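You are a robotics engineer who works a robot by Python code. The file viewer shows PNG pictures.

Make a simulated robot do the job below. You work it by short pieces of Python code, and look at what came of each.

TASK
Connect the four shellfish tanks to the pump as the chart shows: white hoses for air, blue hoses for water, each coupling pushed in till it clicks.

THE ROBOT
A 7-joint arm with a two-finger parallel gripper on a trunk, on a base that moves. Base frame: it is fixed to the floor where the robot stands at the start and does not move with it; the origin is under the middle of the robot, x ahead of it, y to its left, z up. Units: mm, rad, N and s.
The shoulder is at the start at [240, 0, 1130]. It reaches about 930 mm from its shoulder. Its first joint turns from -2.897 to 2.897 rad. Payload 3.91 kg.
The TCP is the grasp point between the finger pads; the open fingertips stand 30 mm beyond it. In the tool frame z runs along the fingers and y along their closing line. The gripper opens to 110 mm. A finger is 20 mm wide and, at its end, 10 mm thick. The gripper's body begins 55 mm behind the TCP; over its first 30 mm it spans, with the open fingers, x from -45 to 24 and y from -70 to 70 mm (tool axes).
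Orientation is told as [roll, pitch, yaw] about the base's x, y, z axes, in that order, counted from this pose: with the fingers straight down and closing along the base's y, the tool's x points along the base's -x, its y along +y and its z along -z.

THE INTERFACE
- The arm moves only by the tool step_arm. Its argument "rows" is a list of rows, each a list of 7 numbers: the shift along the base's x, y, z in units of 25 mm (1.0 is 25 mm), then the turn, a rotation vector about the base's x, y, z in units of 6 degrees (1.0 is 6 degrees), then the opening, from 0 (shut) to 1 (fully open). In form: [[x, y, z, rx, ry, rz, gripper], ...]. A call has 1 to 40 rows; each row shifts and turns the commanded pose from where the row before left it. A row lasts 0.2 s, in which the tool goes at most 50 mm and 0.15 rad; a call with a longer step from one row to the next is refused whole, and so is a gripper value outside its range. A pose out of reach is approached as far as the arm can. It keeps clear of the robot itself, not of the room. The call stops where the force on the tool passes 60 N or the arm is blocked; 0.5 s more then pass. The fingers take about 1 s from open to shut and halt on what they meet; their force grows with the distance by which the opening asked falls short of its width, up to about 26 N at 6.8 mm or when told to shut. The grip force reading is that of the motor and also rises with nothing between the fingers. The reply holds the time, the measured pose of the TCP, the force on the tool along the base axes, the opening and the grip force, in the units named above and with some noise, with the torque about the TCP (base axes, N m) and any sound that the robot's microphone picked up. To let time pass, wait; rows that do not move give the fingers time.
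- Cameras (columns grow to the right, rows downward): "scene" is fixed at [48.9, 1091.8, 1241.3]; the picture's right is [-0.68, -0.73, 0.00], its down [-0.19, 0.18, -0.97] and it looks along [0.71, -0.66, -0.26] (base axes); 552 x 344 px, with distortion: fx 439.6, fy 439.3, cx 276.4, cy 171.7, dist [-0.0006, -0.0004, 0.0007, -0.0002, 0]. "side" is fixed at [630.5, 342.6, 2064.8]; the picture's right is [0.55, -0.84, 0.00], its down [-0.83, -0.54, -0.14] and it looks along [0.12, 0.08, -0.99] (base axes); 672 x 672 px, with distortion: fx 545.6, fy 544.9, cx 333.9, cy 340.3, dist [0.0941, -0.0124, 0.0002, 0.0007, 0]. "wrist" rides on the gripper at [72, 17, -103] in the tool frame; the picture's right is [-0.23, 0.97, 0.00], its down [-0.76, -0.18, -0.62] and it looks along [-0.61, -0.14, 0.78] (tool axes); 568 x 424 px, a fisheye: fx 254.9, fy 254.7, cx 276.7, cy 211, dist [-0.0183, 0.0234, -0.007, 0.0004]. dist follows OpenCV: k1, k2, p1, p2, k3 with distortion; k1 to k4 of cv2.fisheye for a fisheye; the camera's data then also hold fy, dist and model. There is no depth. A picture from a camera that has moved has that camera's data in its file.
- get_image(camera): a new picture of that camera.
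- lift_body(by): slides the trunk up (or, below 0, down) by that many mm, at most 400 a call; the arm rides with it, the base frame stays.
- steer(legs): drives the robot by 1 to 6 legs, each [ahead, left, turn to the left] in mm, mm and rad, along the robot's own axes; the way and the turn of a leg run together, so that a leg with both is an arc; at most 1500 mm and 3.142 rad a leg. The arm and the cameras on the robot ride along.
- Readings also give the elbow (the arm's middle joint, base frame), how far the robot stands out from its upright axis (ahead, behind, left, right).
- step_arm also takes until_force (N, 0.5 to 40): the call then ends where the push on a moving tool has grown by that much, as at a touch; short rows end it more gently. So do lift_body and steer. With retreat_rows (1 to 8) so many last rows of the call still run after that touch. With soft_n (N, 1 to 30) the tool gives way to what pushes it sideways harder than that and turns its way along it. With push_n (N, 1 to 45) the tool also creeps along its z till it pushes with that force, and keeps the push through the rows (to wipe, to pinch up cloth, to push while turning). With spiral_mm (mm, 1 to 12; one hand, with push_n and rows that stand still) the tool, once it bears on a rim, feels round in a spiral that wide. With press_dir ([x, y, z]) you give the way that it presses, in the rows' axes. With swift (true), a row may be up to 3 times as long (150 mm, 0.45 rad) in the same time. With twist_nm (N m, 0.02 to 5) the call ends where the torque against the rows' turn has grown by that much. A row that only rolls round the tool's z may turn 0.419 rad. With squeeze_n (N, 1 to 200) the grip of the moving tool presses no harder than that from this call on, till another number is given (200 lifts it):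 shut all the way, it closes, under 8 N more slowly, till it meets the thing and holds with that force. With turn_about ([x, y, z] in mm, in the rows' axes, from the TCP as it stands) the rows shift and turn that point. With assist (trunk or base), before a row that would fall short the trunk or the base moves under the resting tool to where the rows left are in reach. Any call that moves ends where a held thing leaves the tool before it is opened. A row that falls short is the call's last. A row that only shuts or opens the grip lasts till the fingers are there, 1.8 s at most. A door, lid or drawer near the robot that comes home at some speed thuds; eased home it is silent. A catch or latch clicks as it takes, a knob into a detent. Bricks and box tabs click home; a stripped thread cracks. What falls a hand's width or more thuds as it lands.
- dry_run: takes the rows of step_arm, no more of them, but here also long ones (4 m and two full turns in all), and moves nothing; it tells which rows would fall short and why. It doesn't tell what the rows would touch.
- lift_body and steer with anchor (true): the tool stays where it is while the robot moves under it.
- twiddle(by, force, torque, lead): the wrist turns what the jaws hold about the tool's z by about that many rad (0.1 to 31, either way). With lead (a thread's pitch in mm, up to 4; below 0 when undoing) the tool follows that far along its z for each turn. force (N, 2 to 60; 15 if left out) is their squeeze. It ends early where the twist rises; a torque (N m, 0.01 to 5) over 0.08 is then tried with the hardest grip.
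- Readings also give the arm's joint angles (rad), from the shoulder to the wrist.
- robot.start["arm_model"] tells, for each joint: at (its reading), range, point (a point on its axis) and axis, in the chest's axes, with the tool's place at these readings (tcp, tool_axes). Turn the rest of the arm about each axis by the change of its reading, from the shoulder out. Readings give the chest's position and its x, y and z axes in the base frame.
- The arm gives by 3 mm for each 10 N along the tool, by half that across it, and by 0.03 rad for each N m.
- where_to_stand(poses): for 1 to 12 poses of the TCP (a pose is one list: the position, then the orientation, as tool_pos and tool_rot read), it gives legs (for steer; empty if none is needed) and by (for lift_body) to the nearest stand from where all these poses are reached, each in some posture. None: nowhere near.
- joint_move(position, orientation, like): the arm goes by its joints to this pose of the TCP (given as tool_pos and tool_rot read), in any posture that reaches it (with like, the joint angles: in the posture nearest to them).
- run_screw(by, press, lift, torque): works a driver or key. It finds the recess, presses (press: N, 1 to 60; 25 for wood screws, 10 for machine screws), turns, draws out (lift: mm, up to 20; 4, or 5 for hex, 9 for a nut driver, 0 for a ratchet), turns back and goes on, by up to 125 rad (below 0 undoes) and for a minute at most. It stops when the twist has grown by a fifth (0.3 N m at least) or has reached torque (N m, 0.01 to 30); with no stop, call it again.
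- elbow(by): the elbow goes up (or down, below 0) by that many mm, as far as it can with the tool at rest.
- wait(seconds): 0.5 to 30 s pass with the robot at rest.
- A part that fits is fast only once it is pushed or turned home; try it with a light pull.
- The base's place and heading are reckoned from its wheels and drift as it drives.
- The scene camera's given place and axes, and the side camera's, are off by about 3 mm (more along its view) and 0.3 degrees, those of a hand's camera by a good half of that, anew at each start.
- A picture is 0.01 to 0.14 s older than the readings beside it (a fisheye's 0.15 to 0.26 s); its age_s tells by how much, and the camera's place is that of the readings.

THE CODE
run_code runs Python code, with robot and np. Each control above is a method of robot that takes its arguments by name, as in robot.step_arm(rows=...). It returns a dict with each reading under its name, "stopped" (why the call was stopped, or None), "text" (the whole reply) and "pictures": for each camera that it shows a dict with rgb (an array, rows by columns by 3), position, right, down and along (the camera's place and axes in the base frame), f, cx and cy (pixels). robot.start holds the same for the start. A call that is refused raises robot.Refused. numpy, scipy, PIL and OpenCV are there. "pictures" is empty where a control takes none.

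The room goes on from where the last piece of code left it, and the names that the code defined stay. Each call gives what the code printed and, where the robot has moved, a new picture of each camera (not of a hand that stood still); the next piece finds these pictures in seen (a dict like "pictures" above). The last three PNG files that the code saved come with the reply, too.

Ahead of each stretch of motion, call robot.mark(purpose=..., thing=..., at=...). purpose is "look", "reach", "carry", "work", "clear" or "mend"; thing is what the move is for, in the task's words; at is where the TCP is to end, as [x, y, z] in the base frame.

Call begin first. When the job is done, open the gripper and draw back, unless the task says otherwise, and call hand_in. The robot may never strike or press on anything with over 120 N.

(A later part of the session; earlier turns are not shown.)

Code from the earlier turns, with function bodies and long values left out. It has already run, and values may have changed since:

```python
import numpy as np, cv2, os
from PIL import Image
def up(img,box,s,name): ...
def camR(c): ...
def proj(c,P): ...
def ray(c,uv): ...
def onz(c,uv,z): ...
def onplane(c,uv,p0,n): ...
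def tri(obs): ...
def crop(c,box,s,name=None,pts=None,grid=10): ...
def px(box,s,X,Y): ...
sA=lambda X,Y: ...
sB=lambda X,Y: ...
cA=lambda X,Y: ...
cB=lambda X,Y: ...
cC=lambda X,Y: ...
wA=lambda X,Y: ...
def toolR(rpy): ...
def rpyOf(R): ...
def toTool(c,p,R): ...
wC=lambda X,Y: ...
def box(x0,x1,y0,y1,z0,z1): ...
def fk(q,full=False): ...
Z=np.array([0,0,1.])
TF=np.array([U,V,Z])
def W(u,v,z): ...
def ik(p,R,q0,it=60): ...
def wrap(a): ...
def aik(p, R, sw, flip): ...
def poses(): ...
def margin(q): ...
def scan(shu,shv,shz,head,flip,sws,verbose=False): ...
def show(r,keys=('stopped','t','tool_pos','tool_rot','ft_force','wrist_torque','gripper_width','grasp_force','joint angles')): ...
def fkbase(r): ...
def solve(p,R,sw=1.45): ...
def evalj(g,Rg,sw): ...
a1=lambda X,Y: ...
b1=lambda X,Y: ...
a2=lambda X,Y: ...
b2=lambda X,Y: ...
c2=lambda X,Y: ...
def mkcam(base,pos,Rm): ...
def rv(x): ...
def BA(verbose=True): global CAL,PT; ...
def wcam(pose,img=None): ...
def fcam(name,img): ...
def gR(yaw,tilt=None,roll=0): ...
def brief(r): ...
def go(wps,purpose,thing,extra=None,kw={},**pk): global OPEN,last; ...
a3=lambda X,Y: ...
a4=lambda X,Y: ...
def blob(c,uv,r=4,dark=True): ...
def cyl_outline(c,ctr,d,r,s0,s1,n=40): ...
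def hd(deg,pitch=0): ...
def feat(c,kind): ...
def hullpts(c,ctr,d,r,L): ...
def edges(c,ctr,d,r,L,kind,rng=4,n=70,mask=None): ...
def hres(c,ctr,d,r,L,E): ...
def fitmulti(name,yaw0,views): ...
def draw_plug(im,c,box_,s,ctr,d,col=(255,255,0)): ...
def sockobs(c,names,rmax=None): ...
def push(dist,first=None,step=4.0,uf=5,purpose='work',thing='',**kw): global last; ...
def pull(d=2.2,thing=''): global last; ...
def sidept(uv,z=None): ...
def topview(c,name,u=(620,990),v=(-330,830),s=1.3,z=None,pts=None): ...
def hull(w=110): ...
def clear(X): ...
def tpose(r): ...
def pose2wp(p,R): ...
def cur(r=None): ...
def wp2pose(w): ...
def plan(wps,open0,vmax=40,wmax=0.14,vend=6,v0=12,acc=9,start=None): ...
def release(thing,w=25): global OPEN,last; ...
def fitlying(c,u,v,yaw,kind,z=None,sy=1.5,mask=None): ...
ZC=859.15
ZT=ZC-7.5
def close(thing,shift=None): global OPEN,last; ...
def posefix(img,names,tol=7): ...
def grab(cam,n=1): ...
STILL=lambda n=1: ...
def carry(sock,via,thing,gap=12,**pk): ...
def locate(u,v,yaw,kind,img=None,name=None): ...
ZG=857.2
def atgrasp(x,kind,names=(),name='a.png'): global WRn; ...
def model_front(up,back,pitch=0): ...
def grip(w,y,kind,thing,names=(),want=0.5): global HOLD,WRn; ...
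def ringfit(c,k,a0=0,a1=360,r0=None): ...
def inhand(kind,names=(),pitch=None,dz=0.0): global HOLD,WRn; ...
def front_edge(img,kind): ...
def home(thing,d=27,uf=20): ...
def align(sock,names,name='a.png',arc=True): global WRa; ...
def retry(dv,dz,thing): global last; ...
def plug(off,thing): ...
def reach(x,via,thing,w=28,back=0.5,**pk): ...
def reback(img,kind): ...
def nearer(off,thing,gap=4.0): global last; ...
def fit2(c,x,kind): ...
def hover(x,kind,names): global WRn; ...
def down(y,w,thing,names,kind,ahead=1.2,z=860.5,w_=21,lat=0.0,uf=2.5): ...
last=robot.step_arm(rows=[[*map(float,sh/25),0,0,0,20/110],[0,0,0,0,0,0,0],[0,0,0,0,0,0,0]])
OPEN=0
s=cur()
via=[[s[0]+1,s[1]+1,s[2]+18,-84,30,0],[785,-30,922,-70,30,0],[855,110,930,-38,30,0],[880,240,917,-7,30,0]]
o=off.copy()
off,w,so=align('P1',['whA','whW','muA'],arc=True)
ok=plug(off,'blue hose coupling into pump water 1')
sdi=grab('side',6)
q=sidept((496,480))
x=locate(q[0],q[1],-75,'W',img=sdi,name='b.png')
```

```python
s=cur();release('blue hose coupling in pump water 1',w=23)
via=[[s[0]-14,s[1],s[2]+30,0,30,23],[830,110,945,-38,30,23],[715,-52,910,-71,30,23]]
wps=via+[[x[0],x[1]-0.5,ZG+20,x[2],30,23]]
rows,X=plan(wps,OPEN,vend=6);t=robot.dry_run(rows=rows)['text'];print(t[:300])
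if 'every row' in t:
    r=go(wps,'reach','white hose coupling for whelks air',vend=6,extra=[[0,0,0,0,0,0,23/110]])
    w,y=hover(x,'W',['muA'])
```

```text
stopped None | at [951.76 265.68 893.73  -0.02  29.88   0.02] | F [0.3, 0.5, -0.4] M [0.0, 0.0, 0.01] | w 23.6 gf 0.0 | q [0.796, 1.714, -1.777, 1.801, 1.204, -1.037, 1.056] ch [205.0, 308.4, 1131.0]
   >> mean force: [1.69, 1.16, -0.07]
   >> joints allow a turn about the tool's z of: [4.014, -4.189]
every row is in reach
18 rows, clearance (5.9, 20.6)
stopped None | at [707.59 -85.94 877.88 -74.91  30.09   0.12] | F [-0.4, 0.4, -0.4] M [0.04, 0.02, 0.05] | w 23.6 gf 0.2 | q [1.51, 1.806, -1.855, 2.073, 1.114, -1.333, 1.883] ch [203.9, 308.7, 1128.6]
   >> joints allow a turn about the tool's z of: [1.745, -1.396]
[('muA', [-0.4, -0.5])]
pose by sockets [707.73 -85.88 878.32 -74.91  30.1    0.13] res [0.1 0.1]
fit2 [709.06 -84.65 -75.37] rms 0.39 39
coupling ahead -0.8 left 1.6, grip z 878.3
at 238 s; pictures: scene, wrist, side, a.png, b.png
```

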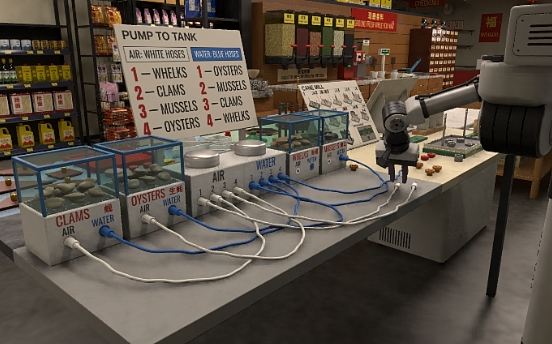

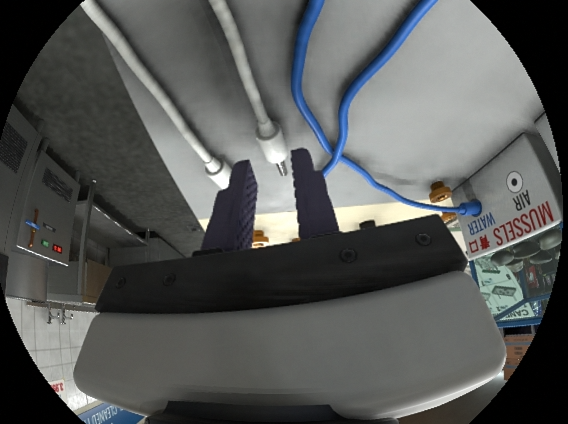

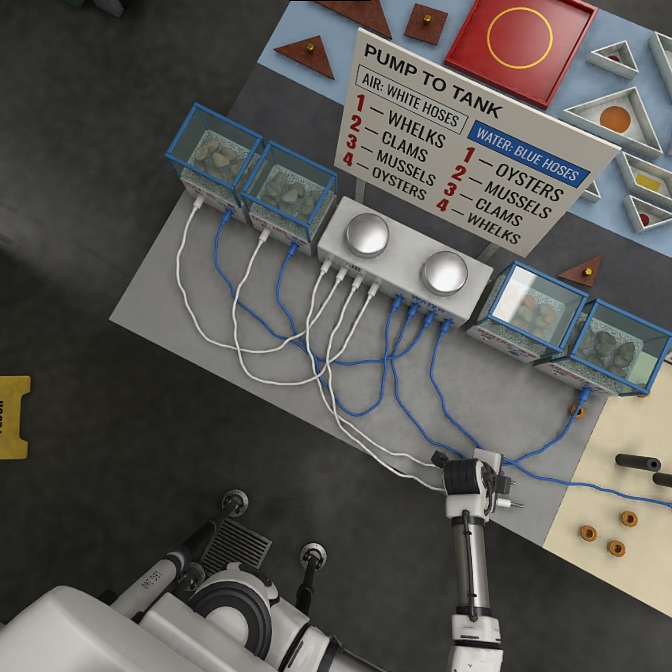

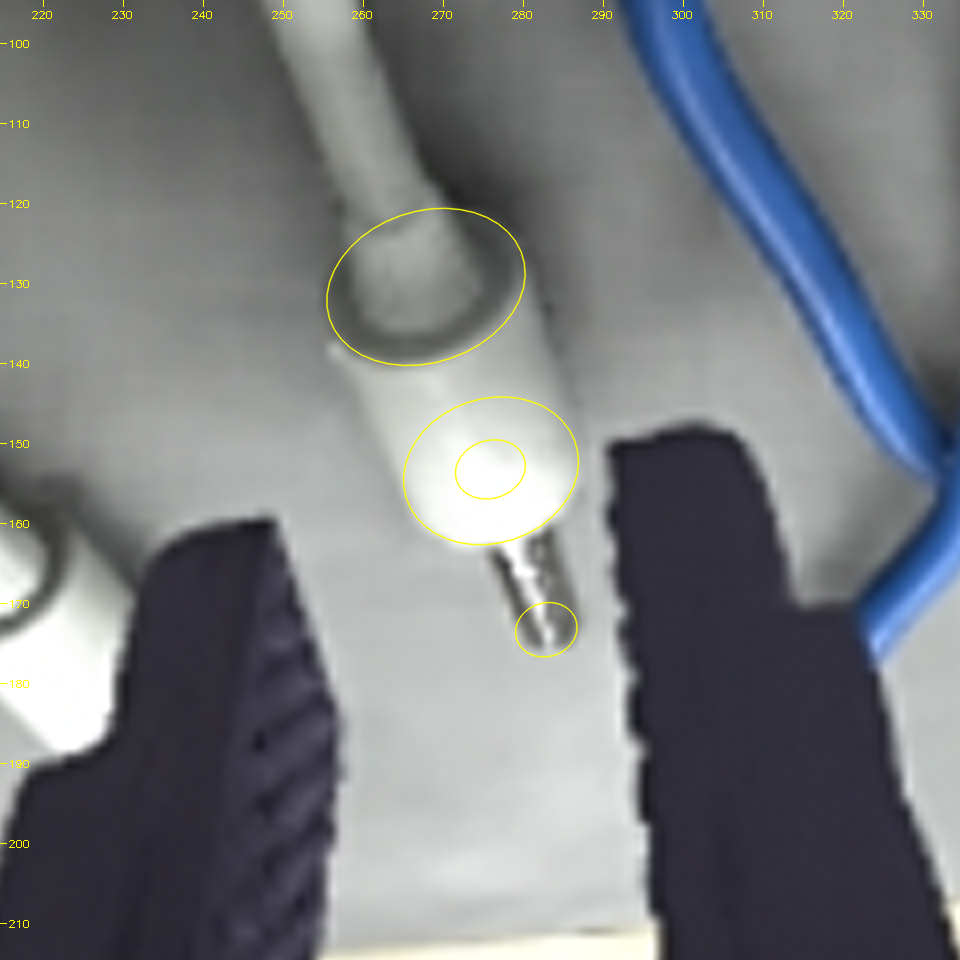

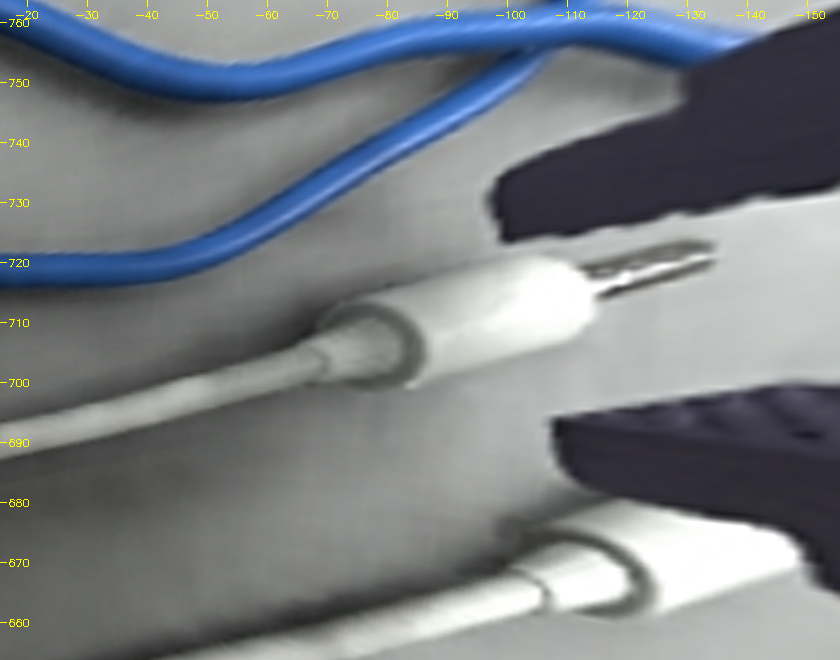

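```python
x=y.copy();w,y=down(x,w,'white hose coupling for whelks air',['muA'],'W',ahead=0.5,z=858.0,w_=23,lat=-0.7,uf=3)
rel=W(y[0],y[1],0)-W(w[0],w[1],0)
if abs(rel@hd(w[3]))<3 and abs(rel@np.cross(Z,hd(w[3])))<2.5 and w[2]<863:
    close('white hose coupling for whelks air')
    s=cur();HOLD=dict(up=ZC-(s[2]+w[2])/2-0.4,back=0.5,pitch=30-s[4],side=0.1);reback(grab('wrist',3),'W')
    if 13.5<last['gripper_width']<15.2:
        via=[[s[0]+2,s[1],s[2]+20,-74,30,0],[790,-50,918,-52,30,0],[860,25,912,-15,30,0]]
        r=carry('whA',via,'white hose coupling for whelks air',vmax=32,gap=10)
        reback(grab('wrist',2),'W')
        off,w,so=align('whA',['whW','muA'],arc=True)
        topview(fcam('side',grab('side',4)),'b.png',u=(590,990),v=(-480,830),s=1.3);
```

```text
5 rows, clearance (205.6, 1.4)
stopped None | at [708.3  -84.67 857.14 -75.4   30.08   0.08] | F [1.1, -0.5, -0.3] M [0.01, -0.01, 0.02] | w 23.6 gf 0.1 | q [1.494, 1.77, -1.89, 2.063, 1.068, -1.333, 1.911] ch [203.9, 308.8, 1128.5]
   >> joints allow a turn about the tool's z of: [1.745, -1.745]
[('muA', [-0.0, -1.4])]
pose by sockets [708.25 -85.02 858.09 -75.41  30.09   0.11] res [-0.01  0.27]
fit2 [709.43 -84.55 -75.48] rms 0.31 35
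coupling ahead -0.2 left 1.3, grip z 858.1
stopped None | at [708.25 -84.94 856.99 -75.95  30.13   0.06] | F [-1.1, -0.5, 0.8] M [-0.01, 0.0, 0.01] | w 13.9 gf 26.3 | q [1.491, 1.768, -1.89, 2.059, 1.07, -1.339, 1.918] ch [203.9, 308.8, 1128.6]
   >> mean force: [0.1, 0.16, 0.46]
   >> joints allow a turn about the tool's z of: [1.745, -1.745]
front 191.3036084674481 {'up': np.float64(1.2086858830343545), 'back': 0.6380090752439412, 'pitch': np.float64(-0.128498645185541), 'side': 0.1}
16 rows, clearance (44.6, 0.4)
stopped None | at [913.24  67.07 888.68   0.12  29.96  -0.16] | F [-0.1, 0.1, 0.0] M [-0.01, 0.02, -0.02] | w 13.9 gf 25.9 | q [1.187, 1.705, -1.78, 1.773, 1.372, -0.885, 0.59] ch [204.0, 308.8, 1128.8]
   >> joints allow a turn about the tool's z of: [4.538, -3.491]
front 191.21333835330708 {'up': np.float64(1.2086858830343545), 'back': 0.7733486929902138, 'pitch': np.float64(-0.128498645185541), 'side': 0.1}
arc [0.03 0.08] 21 0.12
pose by sockets [912.81  64.58 888.81   0.11  29.96  -0.17] ['whW', 'muA', 'whA'] res/sigma [-0.6  0.2  0.2  0.2 -0.  -0.1]
socket minus tip [10.23  0.83  0.04]
at 244 s; pictures: scene, wrist, side, a.png, b.png
```

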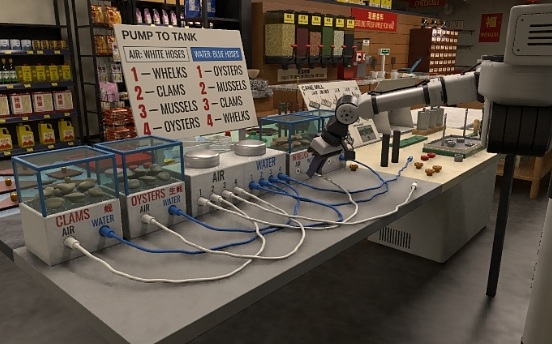

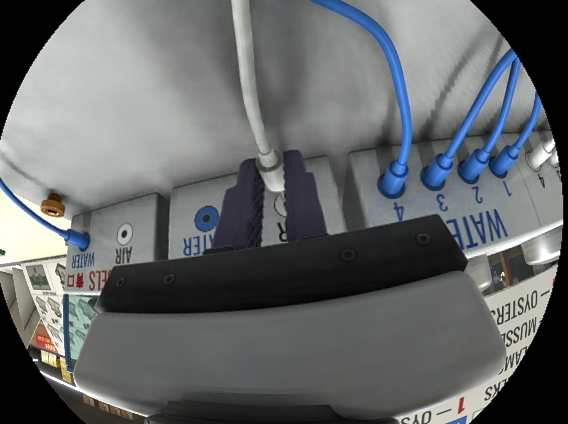

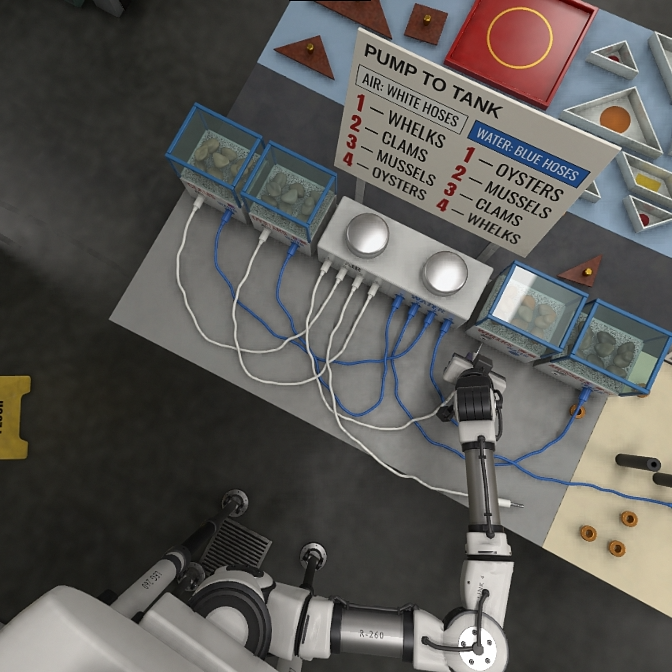

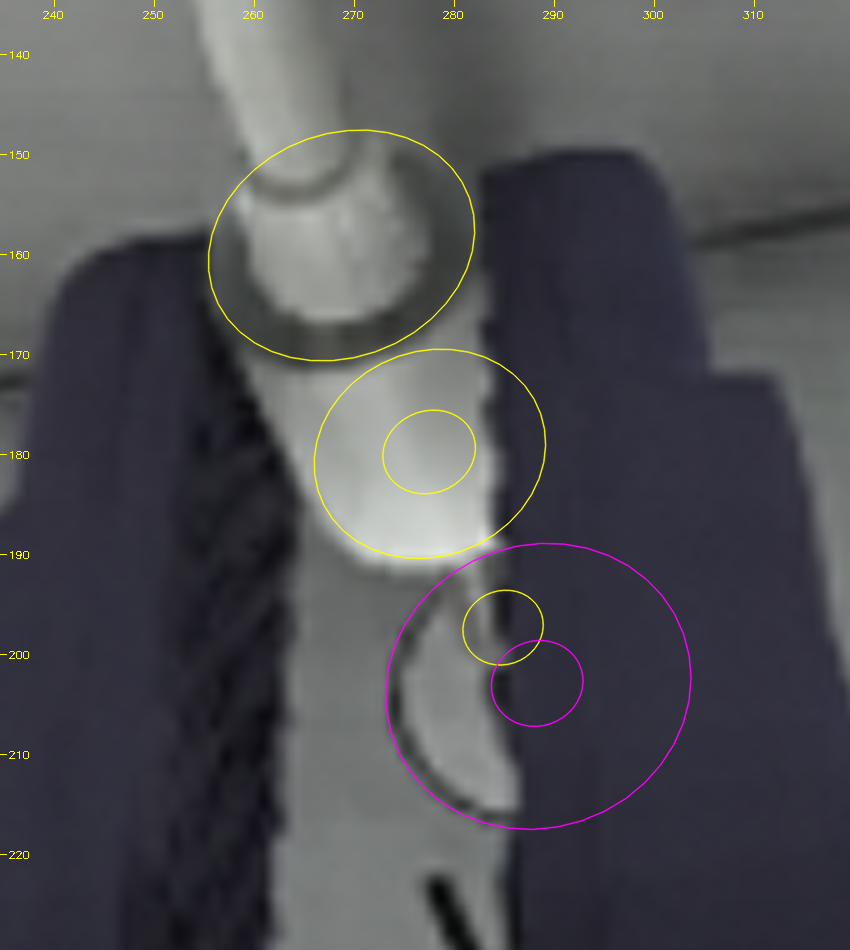

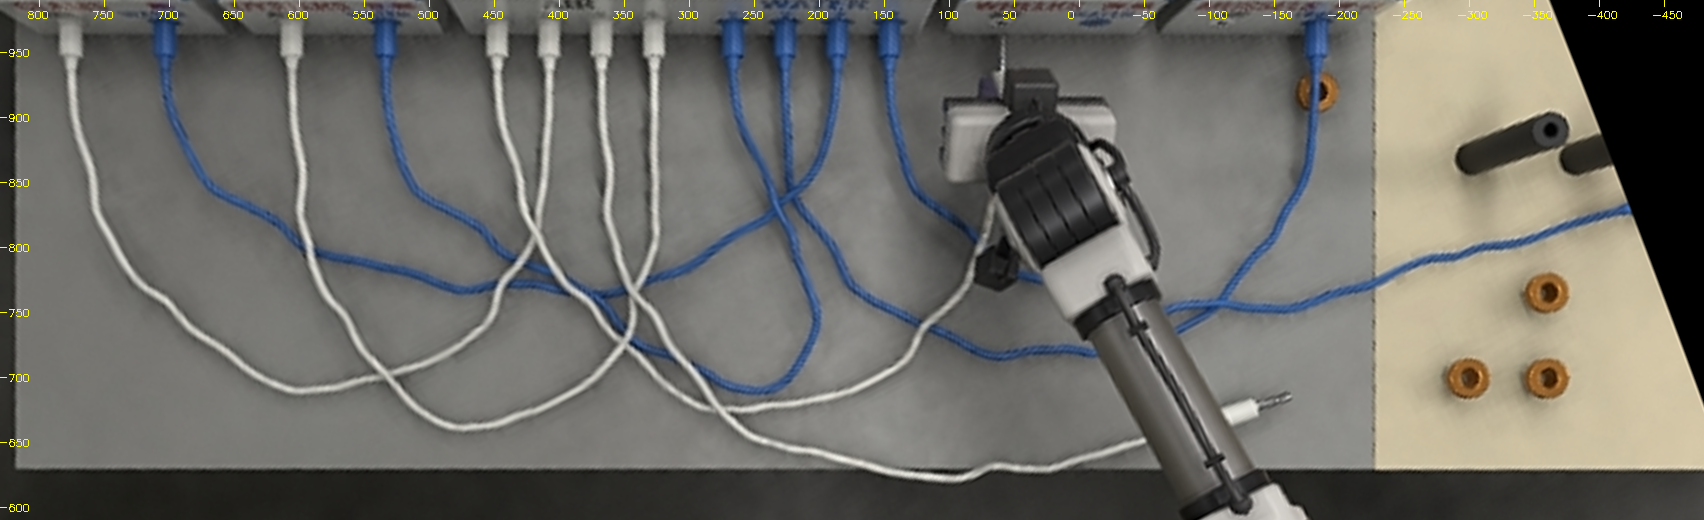

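```python
o=off.copy();o[1]=0.3;o[2]=0.1
nearer(o,'white hose coupling for whelks air',gap=4.5)
off,w,so=align('whA',['whW','muA'],arc=True)
```

```text
stopped None | at [919.85  65.95 888.8    0.08  29.98  -0.23] | F [0.3, -0.5, -1.4] M [-0.01, 0.03, 0.01] | w 13.9 gf 25.9 | q [1.173, 1.7, -1.778, 1.751, 1.375, -0.888, 0.581] ch [204.0, 308.8, 1128.8]
   >> joints allow a turn about the tool's z of: [4.538, -3.491]
arc [0.35 0.34] 21 0.16
pose by sockets [919.7   64.37 888.49   0.09  29.97  -0.25] ['whW', 'muA', 'whA'] res/sigma [-0.   0.5  0.3  0.4 -0.2 -0.3]
socket minus tip [3.34 1.06 0.35]
at 245 s; pictures: scene, wrist, side, a.png
```

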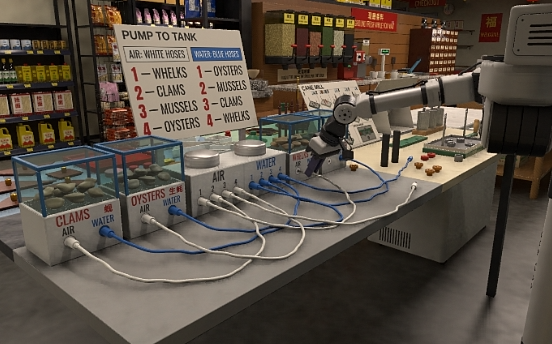

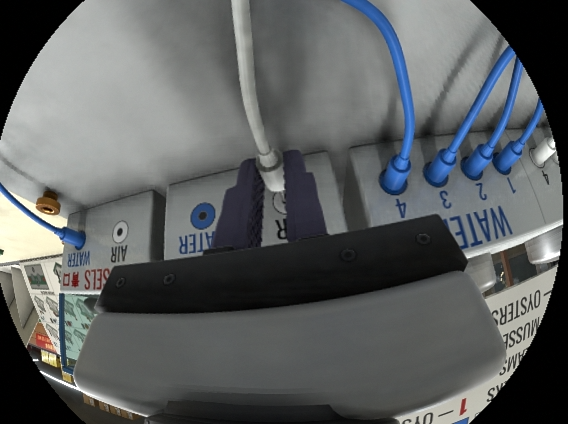

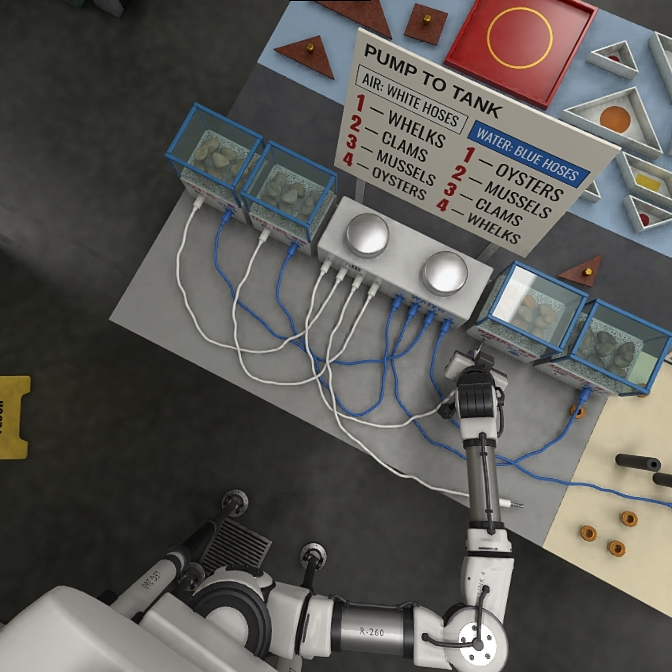

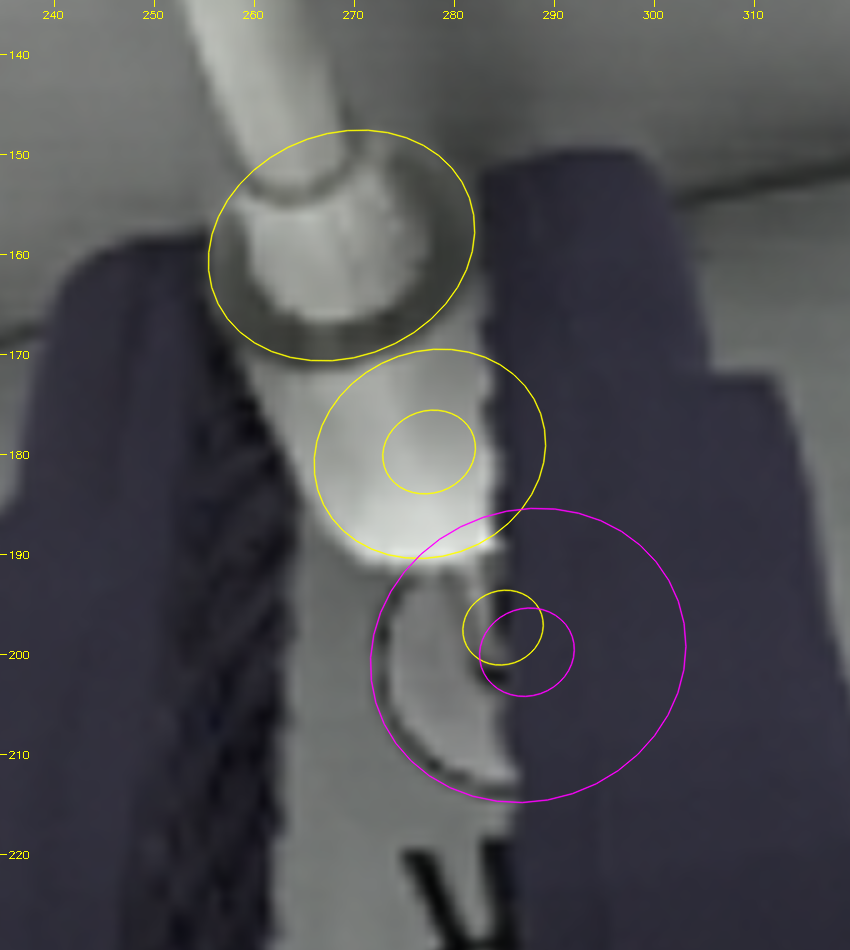

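```python
off[2]+=0.1
ok=plug(off,'white hose coupling into whelks air');print(ok)
sdi=grab('side',6)
topview(fcam('side',sdi),'a.png',u=(590,990),v=(-480,330),s=2.0)
sc=grab('scene',6);Image.fromarray(sc['rgb'][110:230,330:520]).resize((1330,840),Image.BICUBIC).save('b.png')
```

```text
stopped None | at [931.46  67.64 889.43   0.02  29.92  -0.21] | F [-0.4, 0.2, -0.4] M [0.0, 0.01, 0.0] | w 13.9 gf 25.5 | q [1.141, 1.703, -1.782, 1.71, 1.393, -0.887, 0.569] ch [203.8, 308.8, 1128.1]
   >> joints allow a turn about the tool's z of: [4.363, -3.491]
   F table [-0.38  0.24 -0.4 ]
stopped None | at [952.03  66.74 889.13   0.12  29.34  -0.18] | F [-13.4, 0.5, -1.4] M [-0.03, 0.31, -0.03] | w 13.9 gf 26.0 | q [1.084, 1.682, -1.772, 1.621, 1.421, -0.908, 0.522] ch [204.0, 308.2, 1128.6]
   >> joints allow a turn about the tool's z of: [4.363, -3.491]
   >> heard: snap
   F table [-13.28   1.84  -1.4 ]
stopped None | at [951.3   66.3  888.72   0.1   30.17  -0.3 ] | F [2.4, -0.8, -0.8] M [0.01, -0.05, -0.04] | w 13.9 gf 26.4 | q [1.093, 1.695, -1.782, 1.639, 1.408, -0.885, 0.541] ch [204.1, 307.9, 1126.8]
   >> mean force: [2.58, 0.04, -0.63]
   >> joints allow a turn about the tool's z of: [4.363, -3.491]
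moved back 0.7243128652880841
True
at 249 s; pictures: scene, wrist, side, a.png, b.png
```

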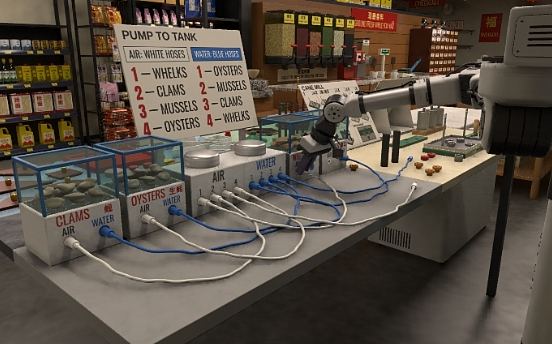

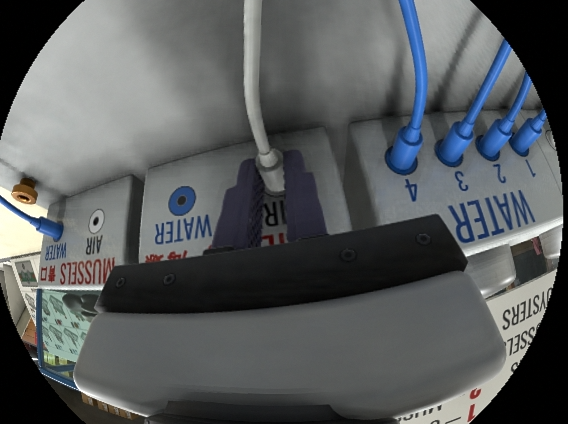

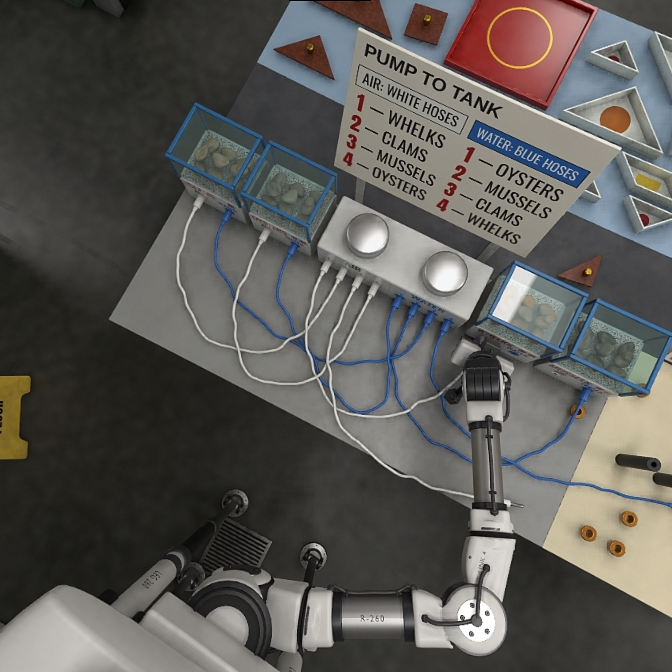

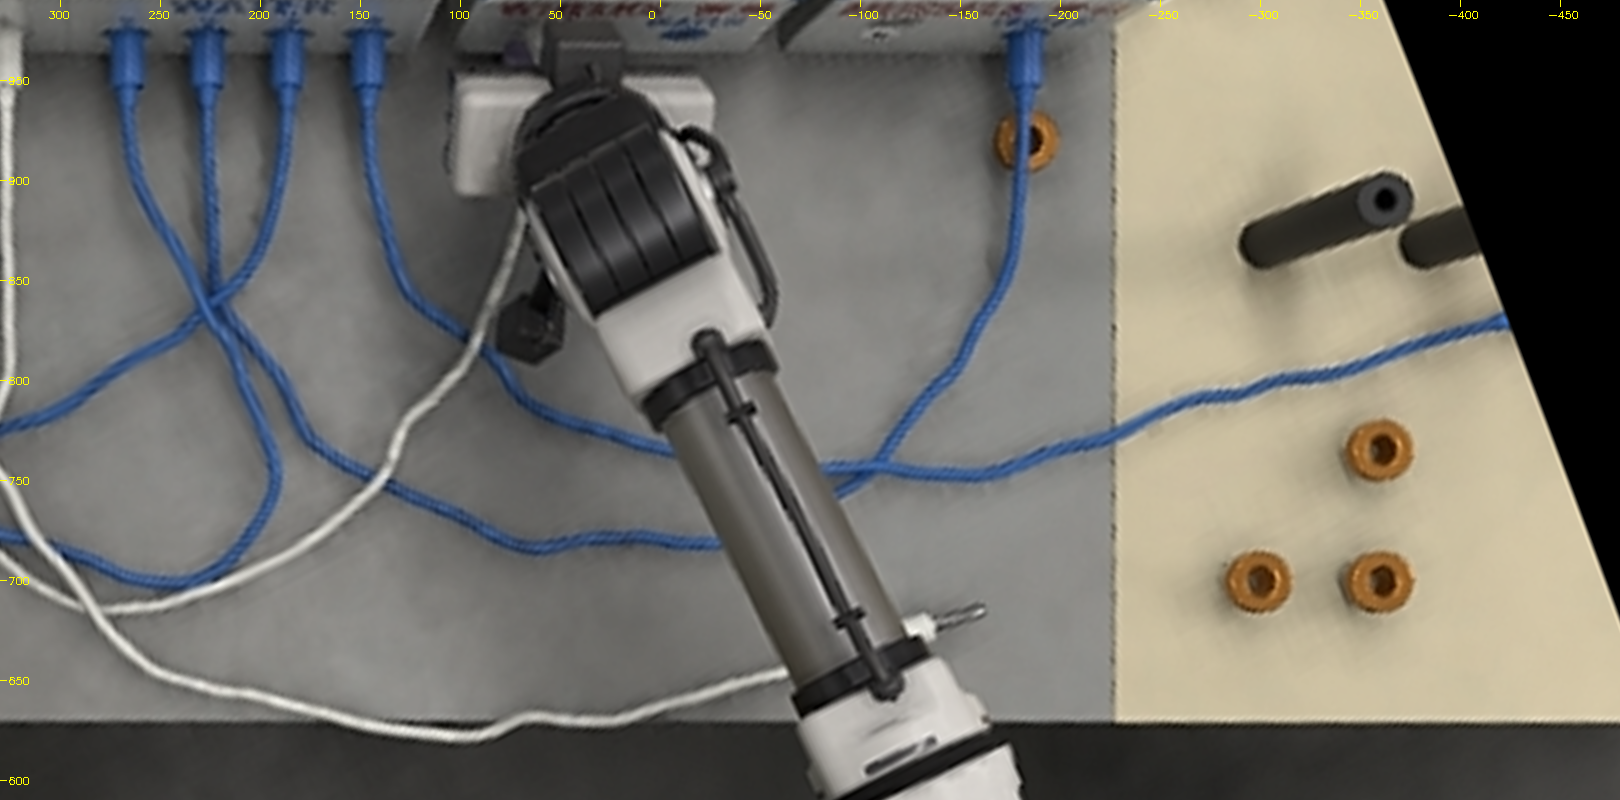

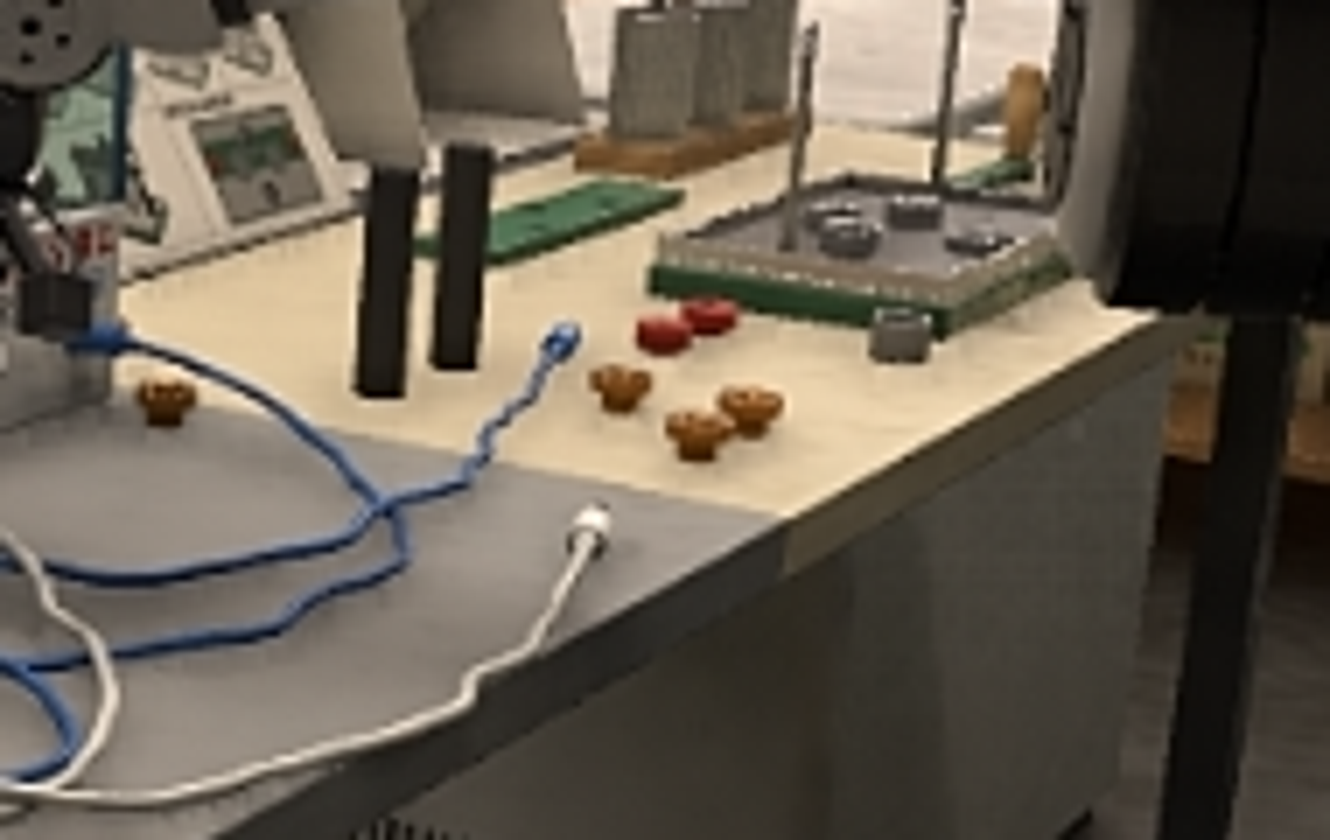

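```python
s=cur()
via=[[s[0]-14,s[1],s[2]+30,0,30,23],[840,-70,945,-38,30,23],[765,-180,905,-71,30,22]]
wps=via+[[766.5,-205,876,-74,30,22]]
rows,X=plan(wps,23,vend=6);t=robot.dry_run(rows=rows)['text'];print(t[:300])
def postclear(X):
    m=1e9
    for x_ in X:
        p,R=wp2pose(x_);H=(hull(max(x_[6],15))@R.T+p)@TF.T
        from scipy.spatial import ConvexHull
        for k in range(0,len(H),8):
            B=H[k:k+8]
            if B[:,2].min()>ZT+125: continue
            hv=B[ConvexHull(B[:,:2]+np.random.rand(8,2)*1e-3).vertices][:,:2].astype(np.float32)
            for q in[(869,-300),(869,-382)]: m=min(m,-cv2.pointPolygonTest(hv,q,True)-11)
    return m
print('posts',postclear(X))
rows2,X2=plan(via+[[780,-250,857.5,-74,30,22]],23);print(robot.dry_run(rows=rows2)['text'][:200],postclear(X2))
if 'every row' in t:
    release('white hose coupling in whelks air',w=23)
    r=go(wps,'reach','blue hose for whelks water',vend=6,extra=[[0,0,0,0,0,0,22/110]])
    WRn=grab('wrist',4);c=wcam(tpose(last),WRn)
    topview(c,'b.png',u=(710,820),v=(-275,-135),s=6,z=ZT+3,pts=[cur()[:2]]);
```

```text
every row is in reach
posts 112.37385989051224
every row is in reach 72.15671198191473
stopped None | at [950.12  66.66 889.07   0.07  30.28  -0.22] | F [-0.8, 0.1, -0.5] M [-0.01, 0.0, 0.0] | w 23.3 gf 0.1 | q [1.096, 1.695, -1.782, 1.644, 1.407, -0.883, 0.545] ch [203.7, 307.9, 1126.9]
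   >> mean force: [2.27, -0.18, -0.44]
   >> joints allow a turn about the tool's z of: [4.363, -3.491]
17 rows, clearance (7.5, 19.4)
stopped None | at [ 766.53 -204.81  876.76  -73.58   29.79   -0.07] | F [-0.1, 0.3, 0.6] M [0.03, -0.02, 0.02] | w 22.5 gf 0.1 | q [1.403, 1.77, -1.906, 1.621, 1.21, -1.164, 1.541] ch [204.9, 308.9, 1132.0]
   >> joints allow a turn about the tool's z of: [3.142, -4.538]
at 254 s; pictures: scene, wrist, side, b.png
```

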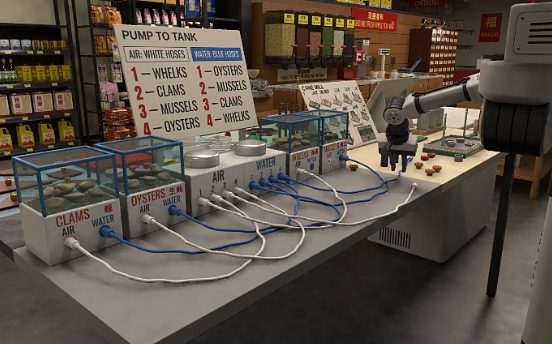

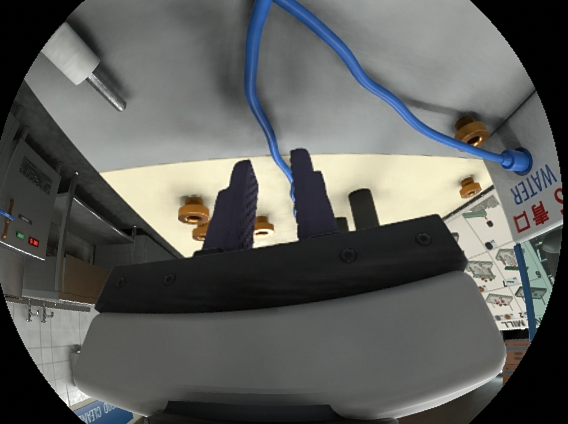

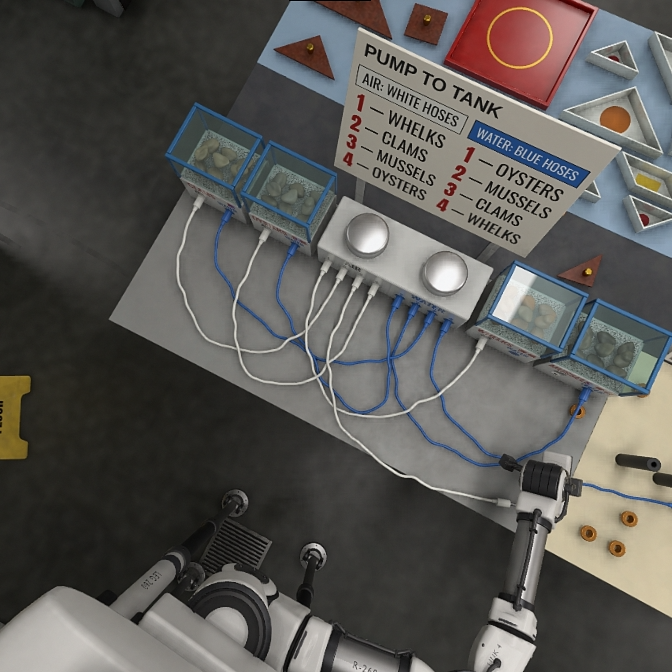

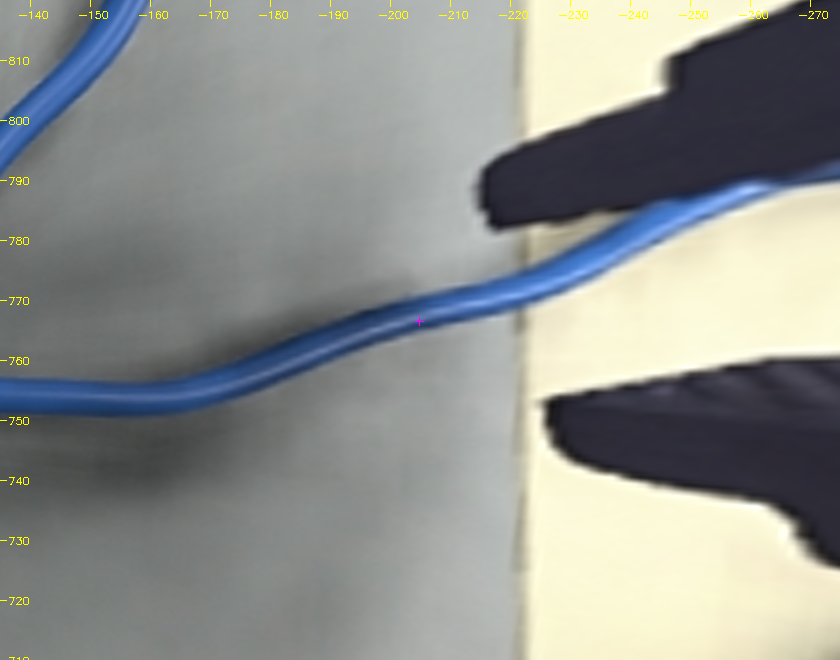

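```python
r=go([[767.8,-205,868,-73,30,22],[767.8,-205,857.0,-73,30,22]],'reach','blue hose for whelks water',vmax=8,vend=2.5,kw=dict(until_force=2.5))
print(cur())
up=0.4 if r['stopped'] else 0.0
robot.mark(purpose='reach',thing='blue hose for whelks water',at=[float(a) for a in tpose(last)[0]])
last=robot.step_arm(rows=[[0,0,up/25,0,0,0,0],[0,0,0,0,0,0,0]],squeeze_n=12);OPEN=0;brief(last)
```

```text
3 rows, clearance (147.6, 0.4)
stopped None | at [ 768.68 -204.12  857.61  -73.12   30.33    0.1 ] | F [-0.2, 0.4, 0.7] M [0.0, -0.05, -0.05] | w 22.5 gf 0.1 | q [1.396, 1.737, -1.925, 1.616, 1.162, -1.145, 1.559] ch [204.8, 308.9, 1132.0]
   >> joints allow a turn about the tool's z of: [2.618, -4.538]
[ 768.68 -204.12  857.61  -73.12   30.33    0.1 ]
stopped None | at [ 768.68 -204.12  857.61  -73.12   30.33    0.1 ] | F [-0.5, -0.2, -0.3] M [-0.02, 0.02, -0.06] | w 4.9 gf 12.1 | q [1.396, 1.737, -1.925, 1.616, 1.162, -1.145, 1.559] ch [204.8, 308.9, 1132.0]
   >> mean force: [-0.12, 0.04, -0.01]
   >> joints allow a turn about the tool's z of: [2.618, -4.538]
at 256 s; pictures: scene, wrist, side
```

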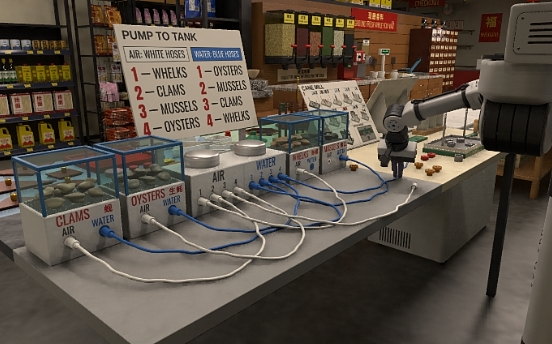

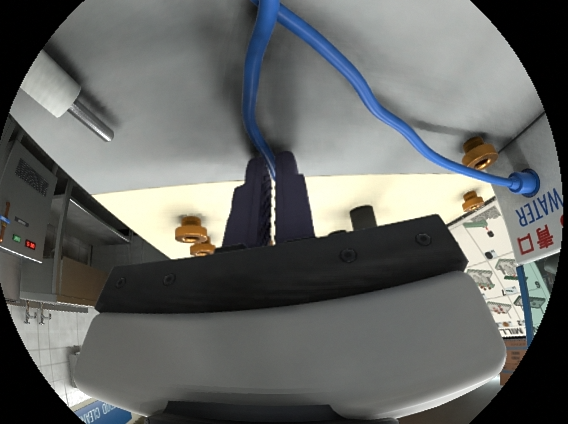

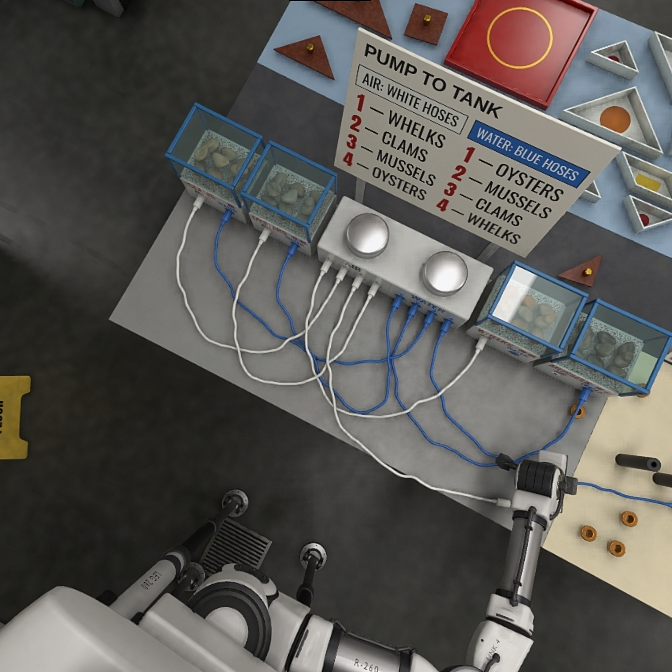

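```python
s=cur()
r=go([[765,-188,869,-73.5,30,0],[753,-105,877,-75,30,0],[746,-20,873,-77,30,0],[744,5,865,-78,30,0]],'carry','blue hose for whelks water',vmax=20,vend=5,extra=[[0,0,0,0,0,0,0]])
sdi=grab('side',6)
topview(fcam('side',sdi),'a.png',u=(590,990),v=(-480,330),s=2.0);
```

```text
14 rows, clearance (146.9, 1.0)
stopped None | at [744.01   4.14 864.95 -77.8   29.63  -0.14] | F [0.4, -0.2, -0.5] M [-0.04, 0.01, 0.0] | w 4.9 gf 12.6 | q [1.271, 1.815, -1.89, 2.094, 1.169, -1.438, 2.152] ch [205.2, 308.2, 1127.3]
   >> joints allow a turn about the tool's z of: [1.222, -5.236]
at 260 s; pictures: scene, wrist, side, a.png
```

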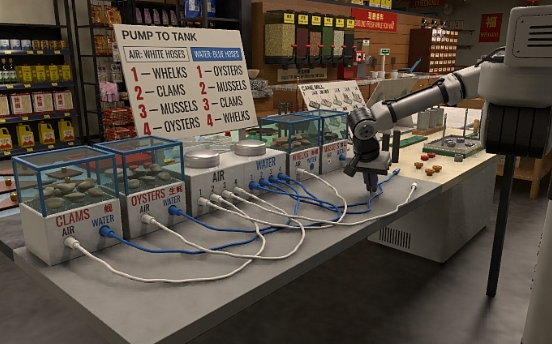

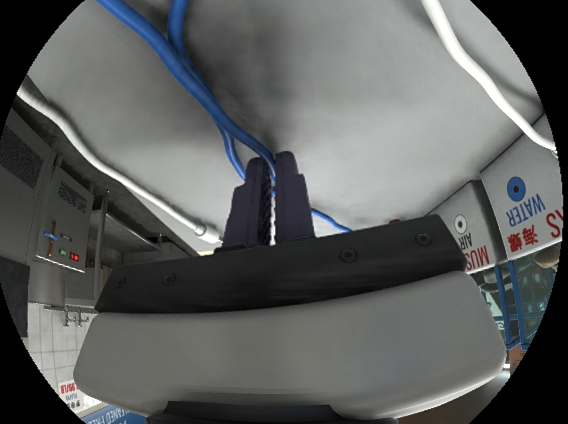

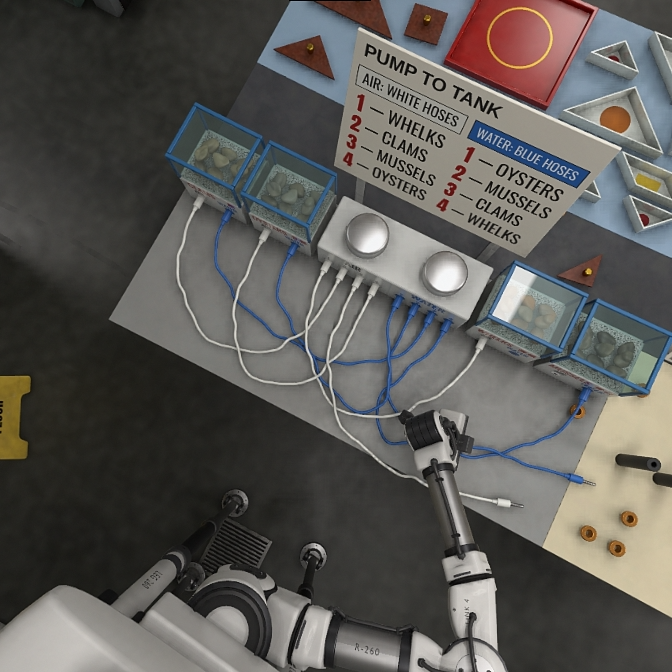

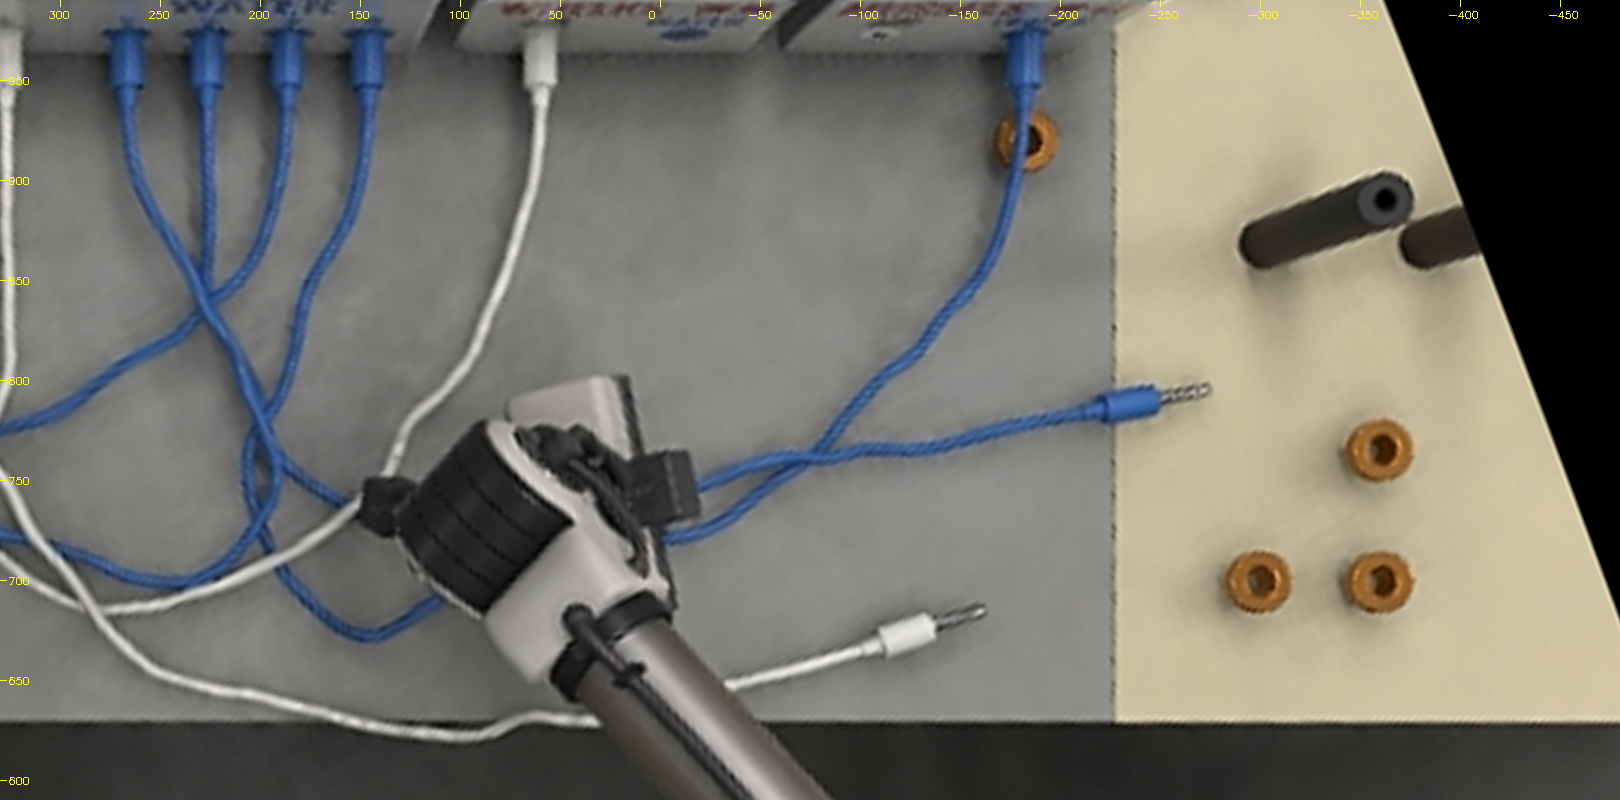

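```python
robot.mark(purpose='clear',thing='blue hose for whelks water',at=[float(a) for a in tpose(last)[0]+Z*6])
last=robot.step_arm(rows=[[0,0,0,0,0,0,24/110],[0,0,6/25,0,0,0,24/110]],squeeze_n=200);OPEN=24;brief(last)
sdi=grab('side',6)
topview(fcam('side',sdi),'a.png',u=(590,990),v=(-480,330),s=2.0)
x=locate(788,-232,-81,'B',img=sdi,name='b.png')
```

```text
stopped None | at [743.31   4.01 871.16 -78.25  29.75  -0.11] | F [-0.2, 0.5, -0.2] M [-0.01, -0.02, -0.04] | w 24.0 gf 0.0 | q [1.274, 1.822, -1.876, 2.096, 1.183, -1.449, 2.152] ch [205.2, 308.3, 1127.3]
   >> joints allow a turn about the tool's z of: [1.222, -5.236]
side fit [ 788.74 -229.16  -82.01] 52
at 261 s; pictures: scene, wrist, side, a.png, b.png
```

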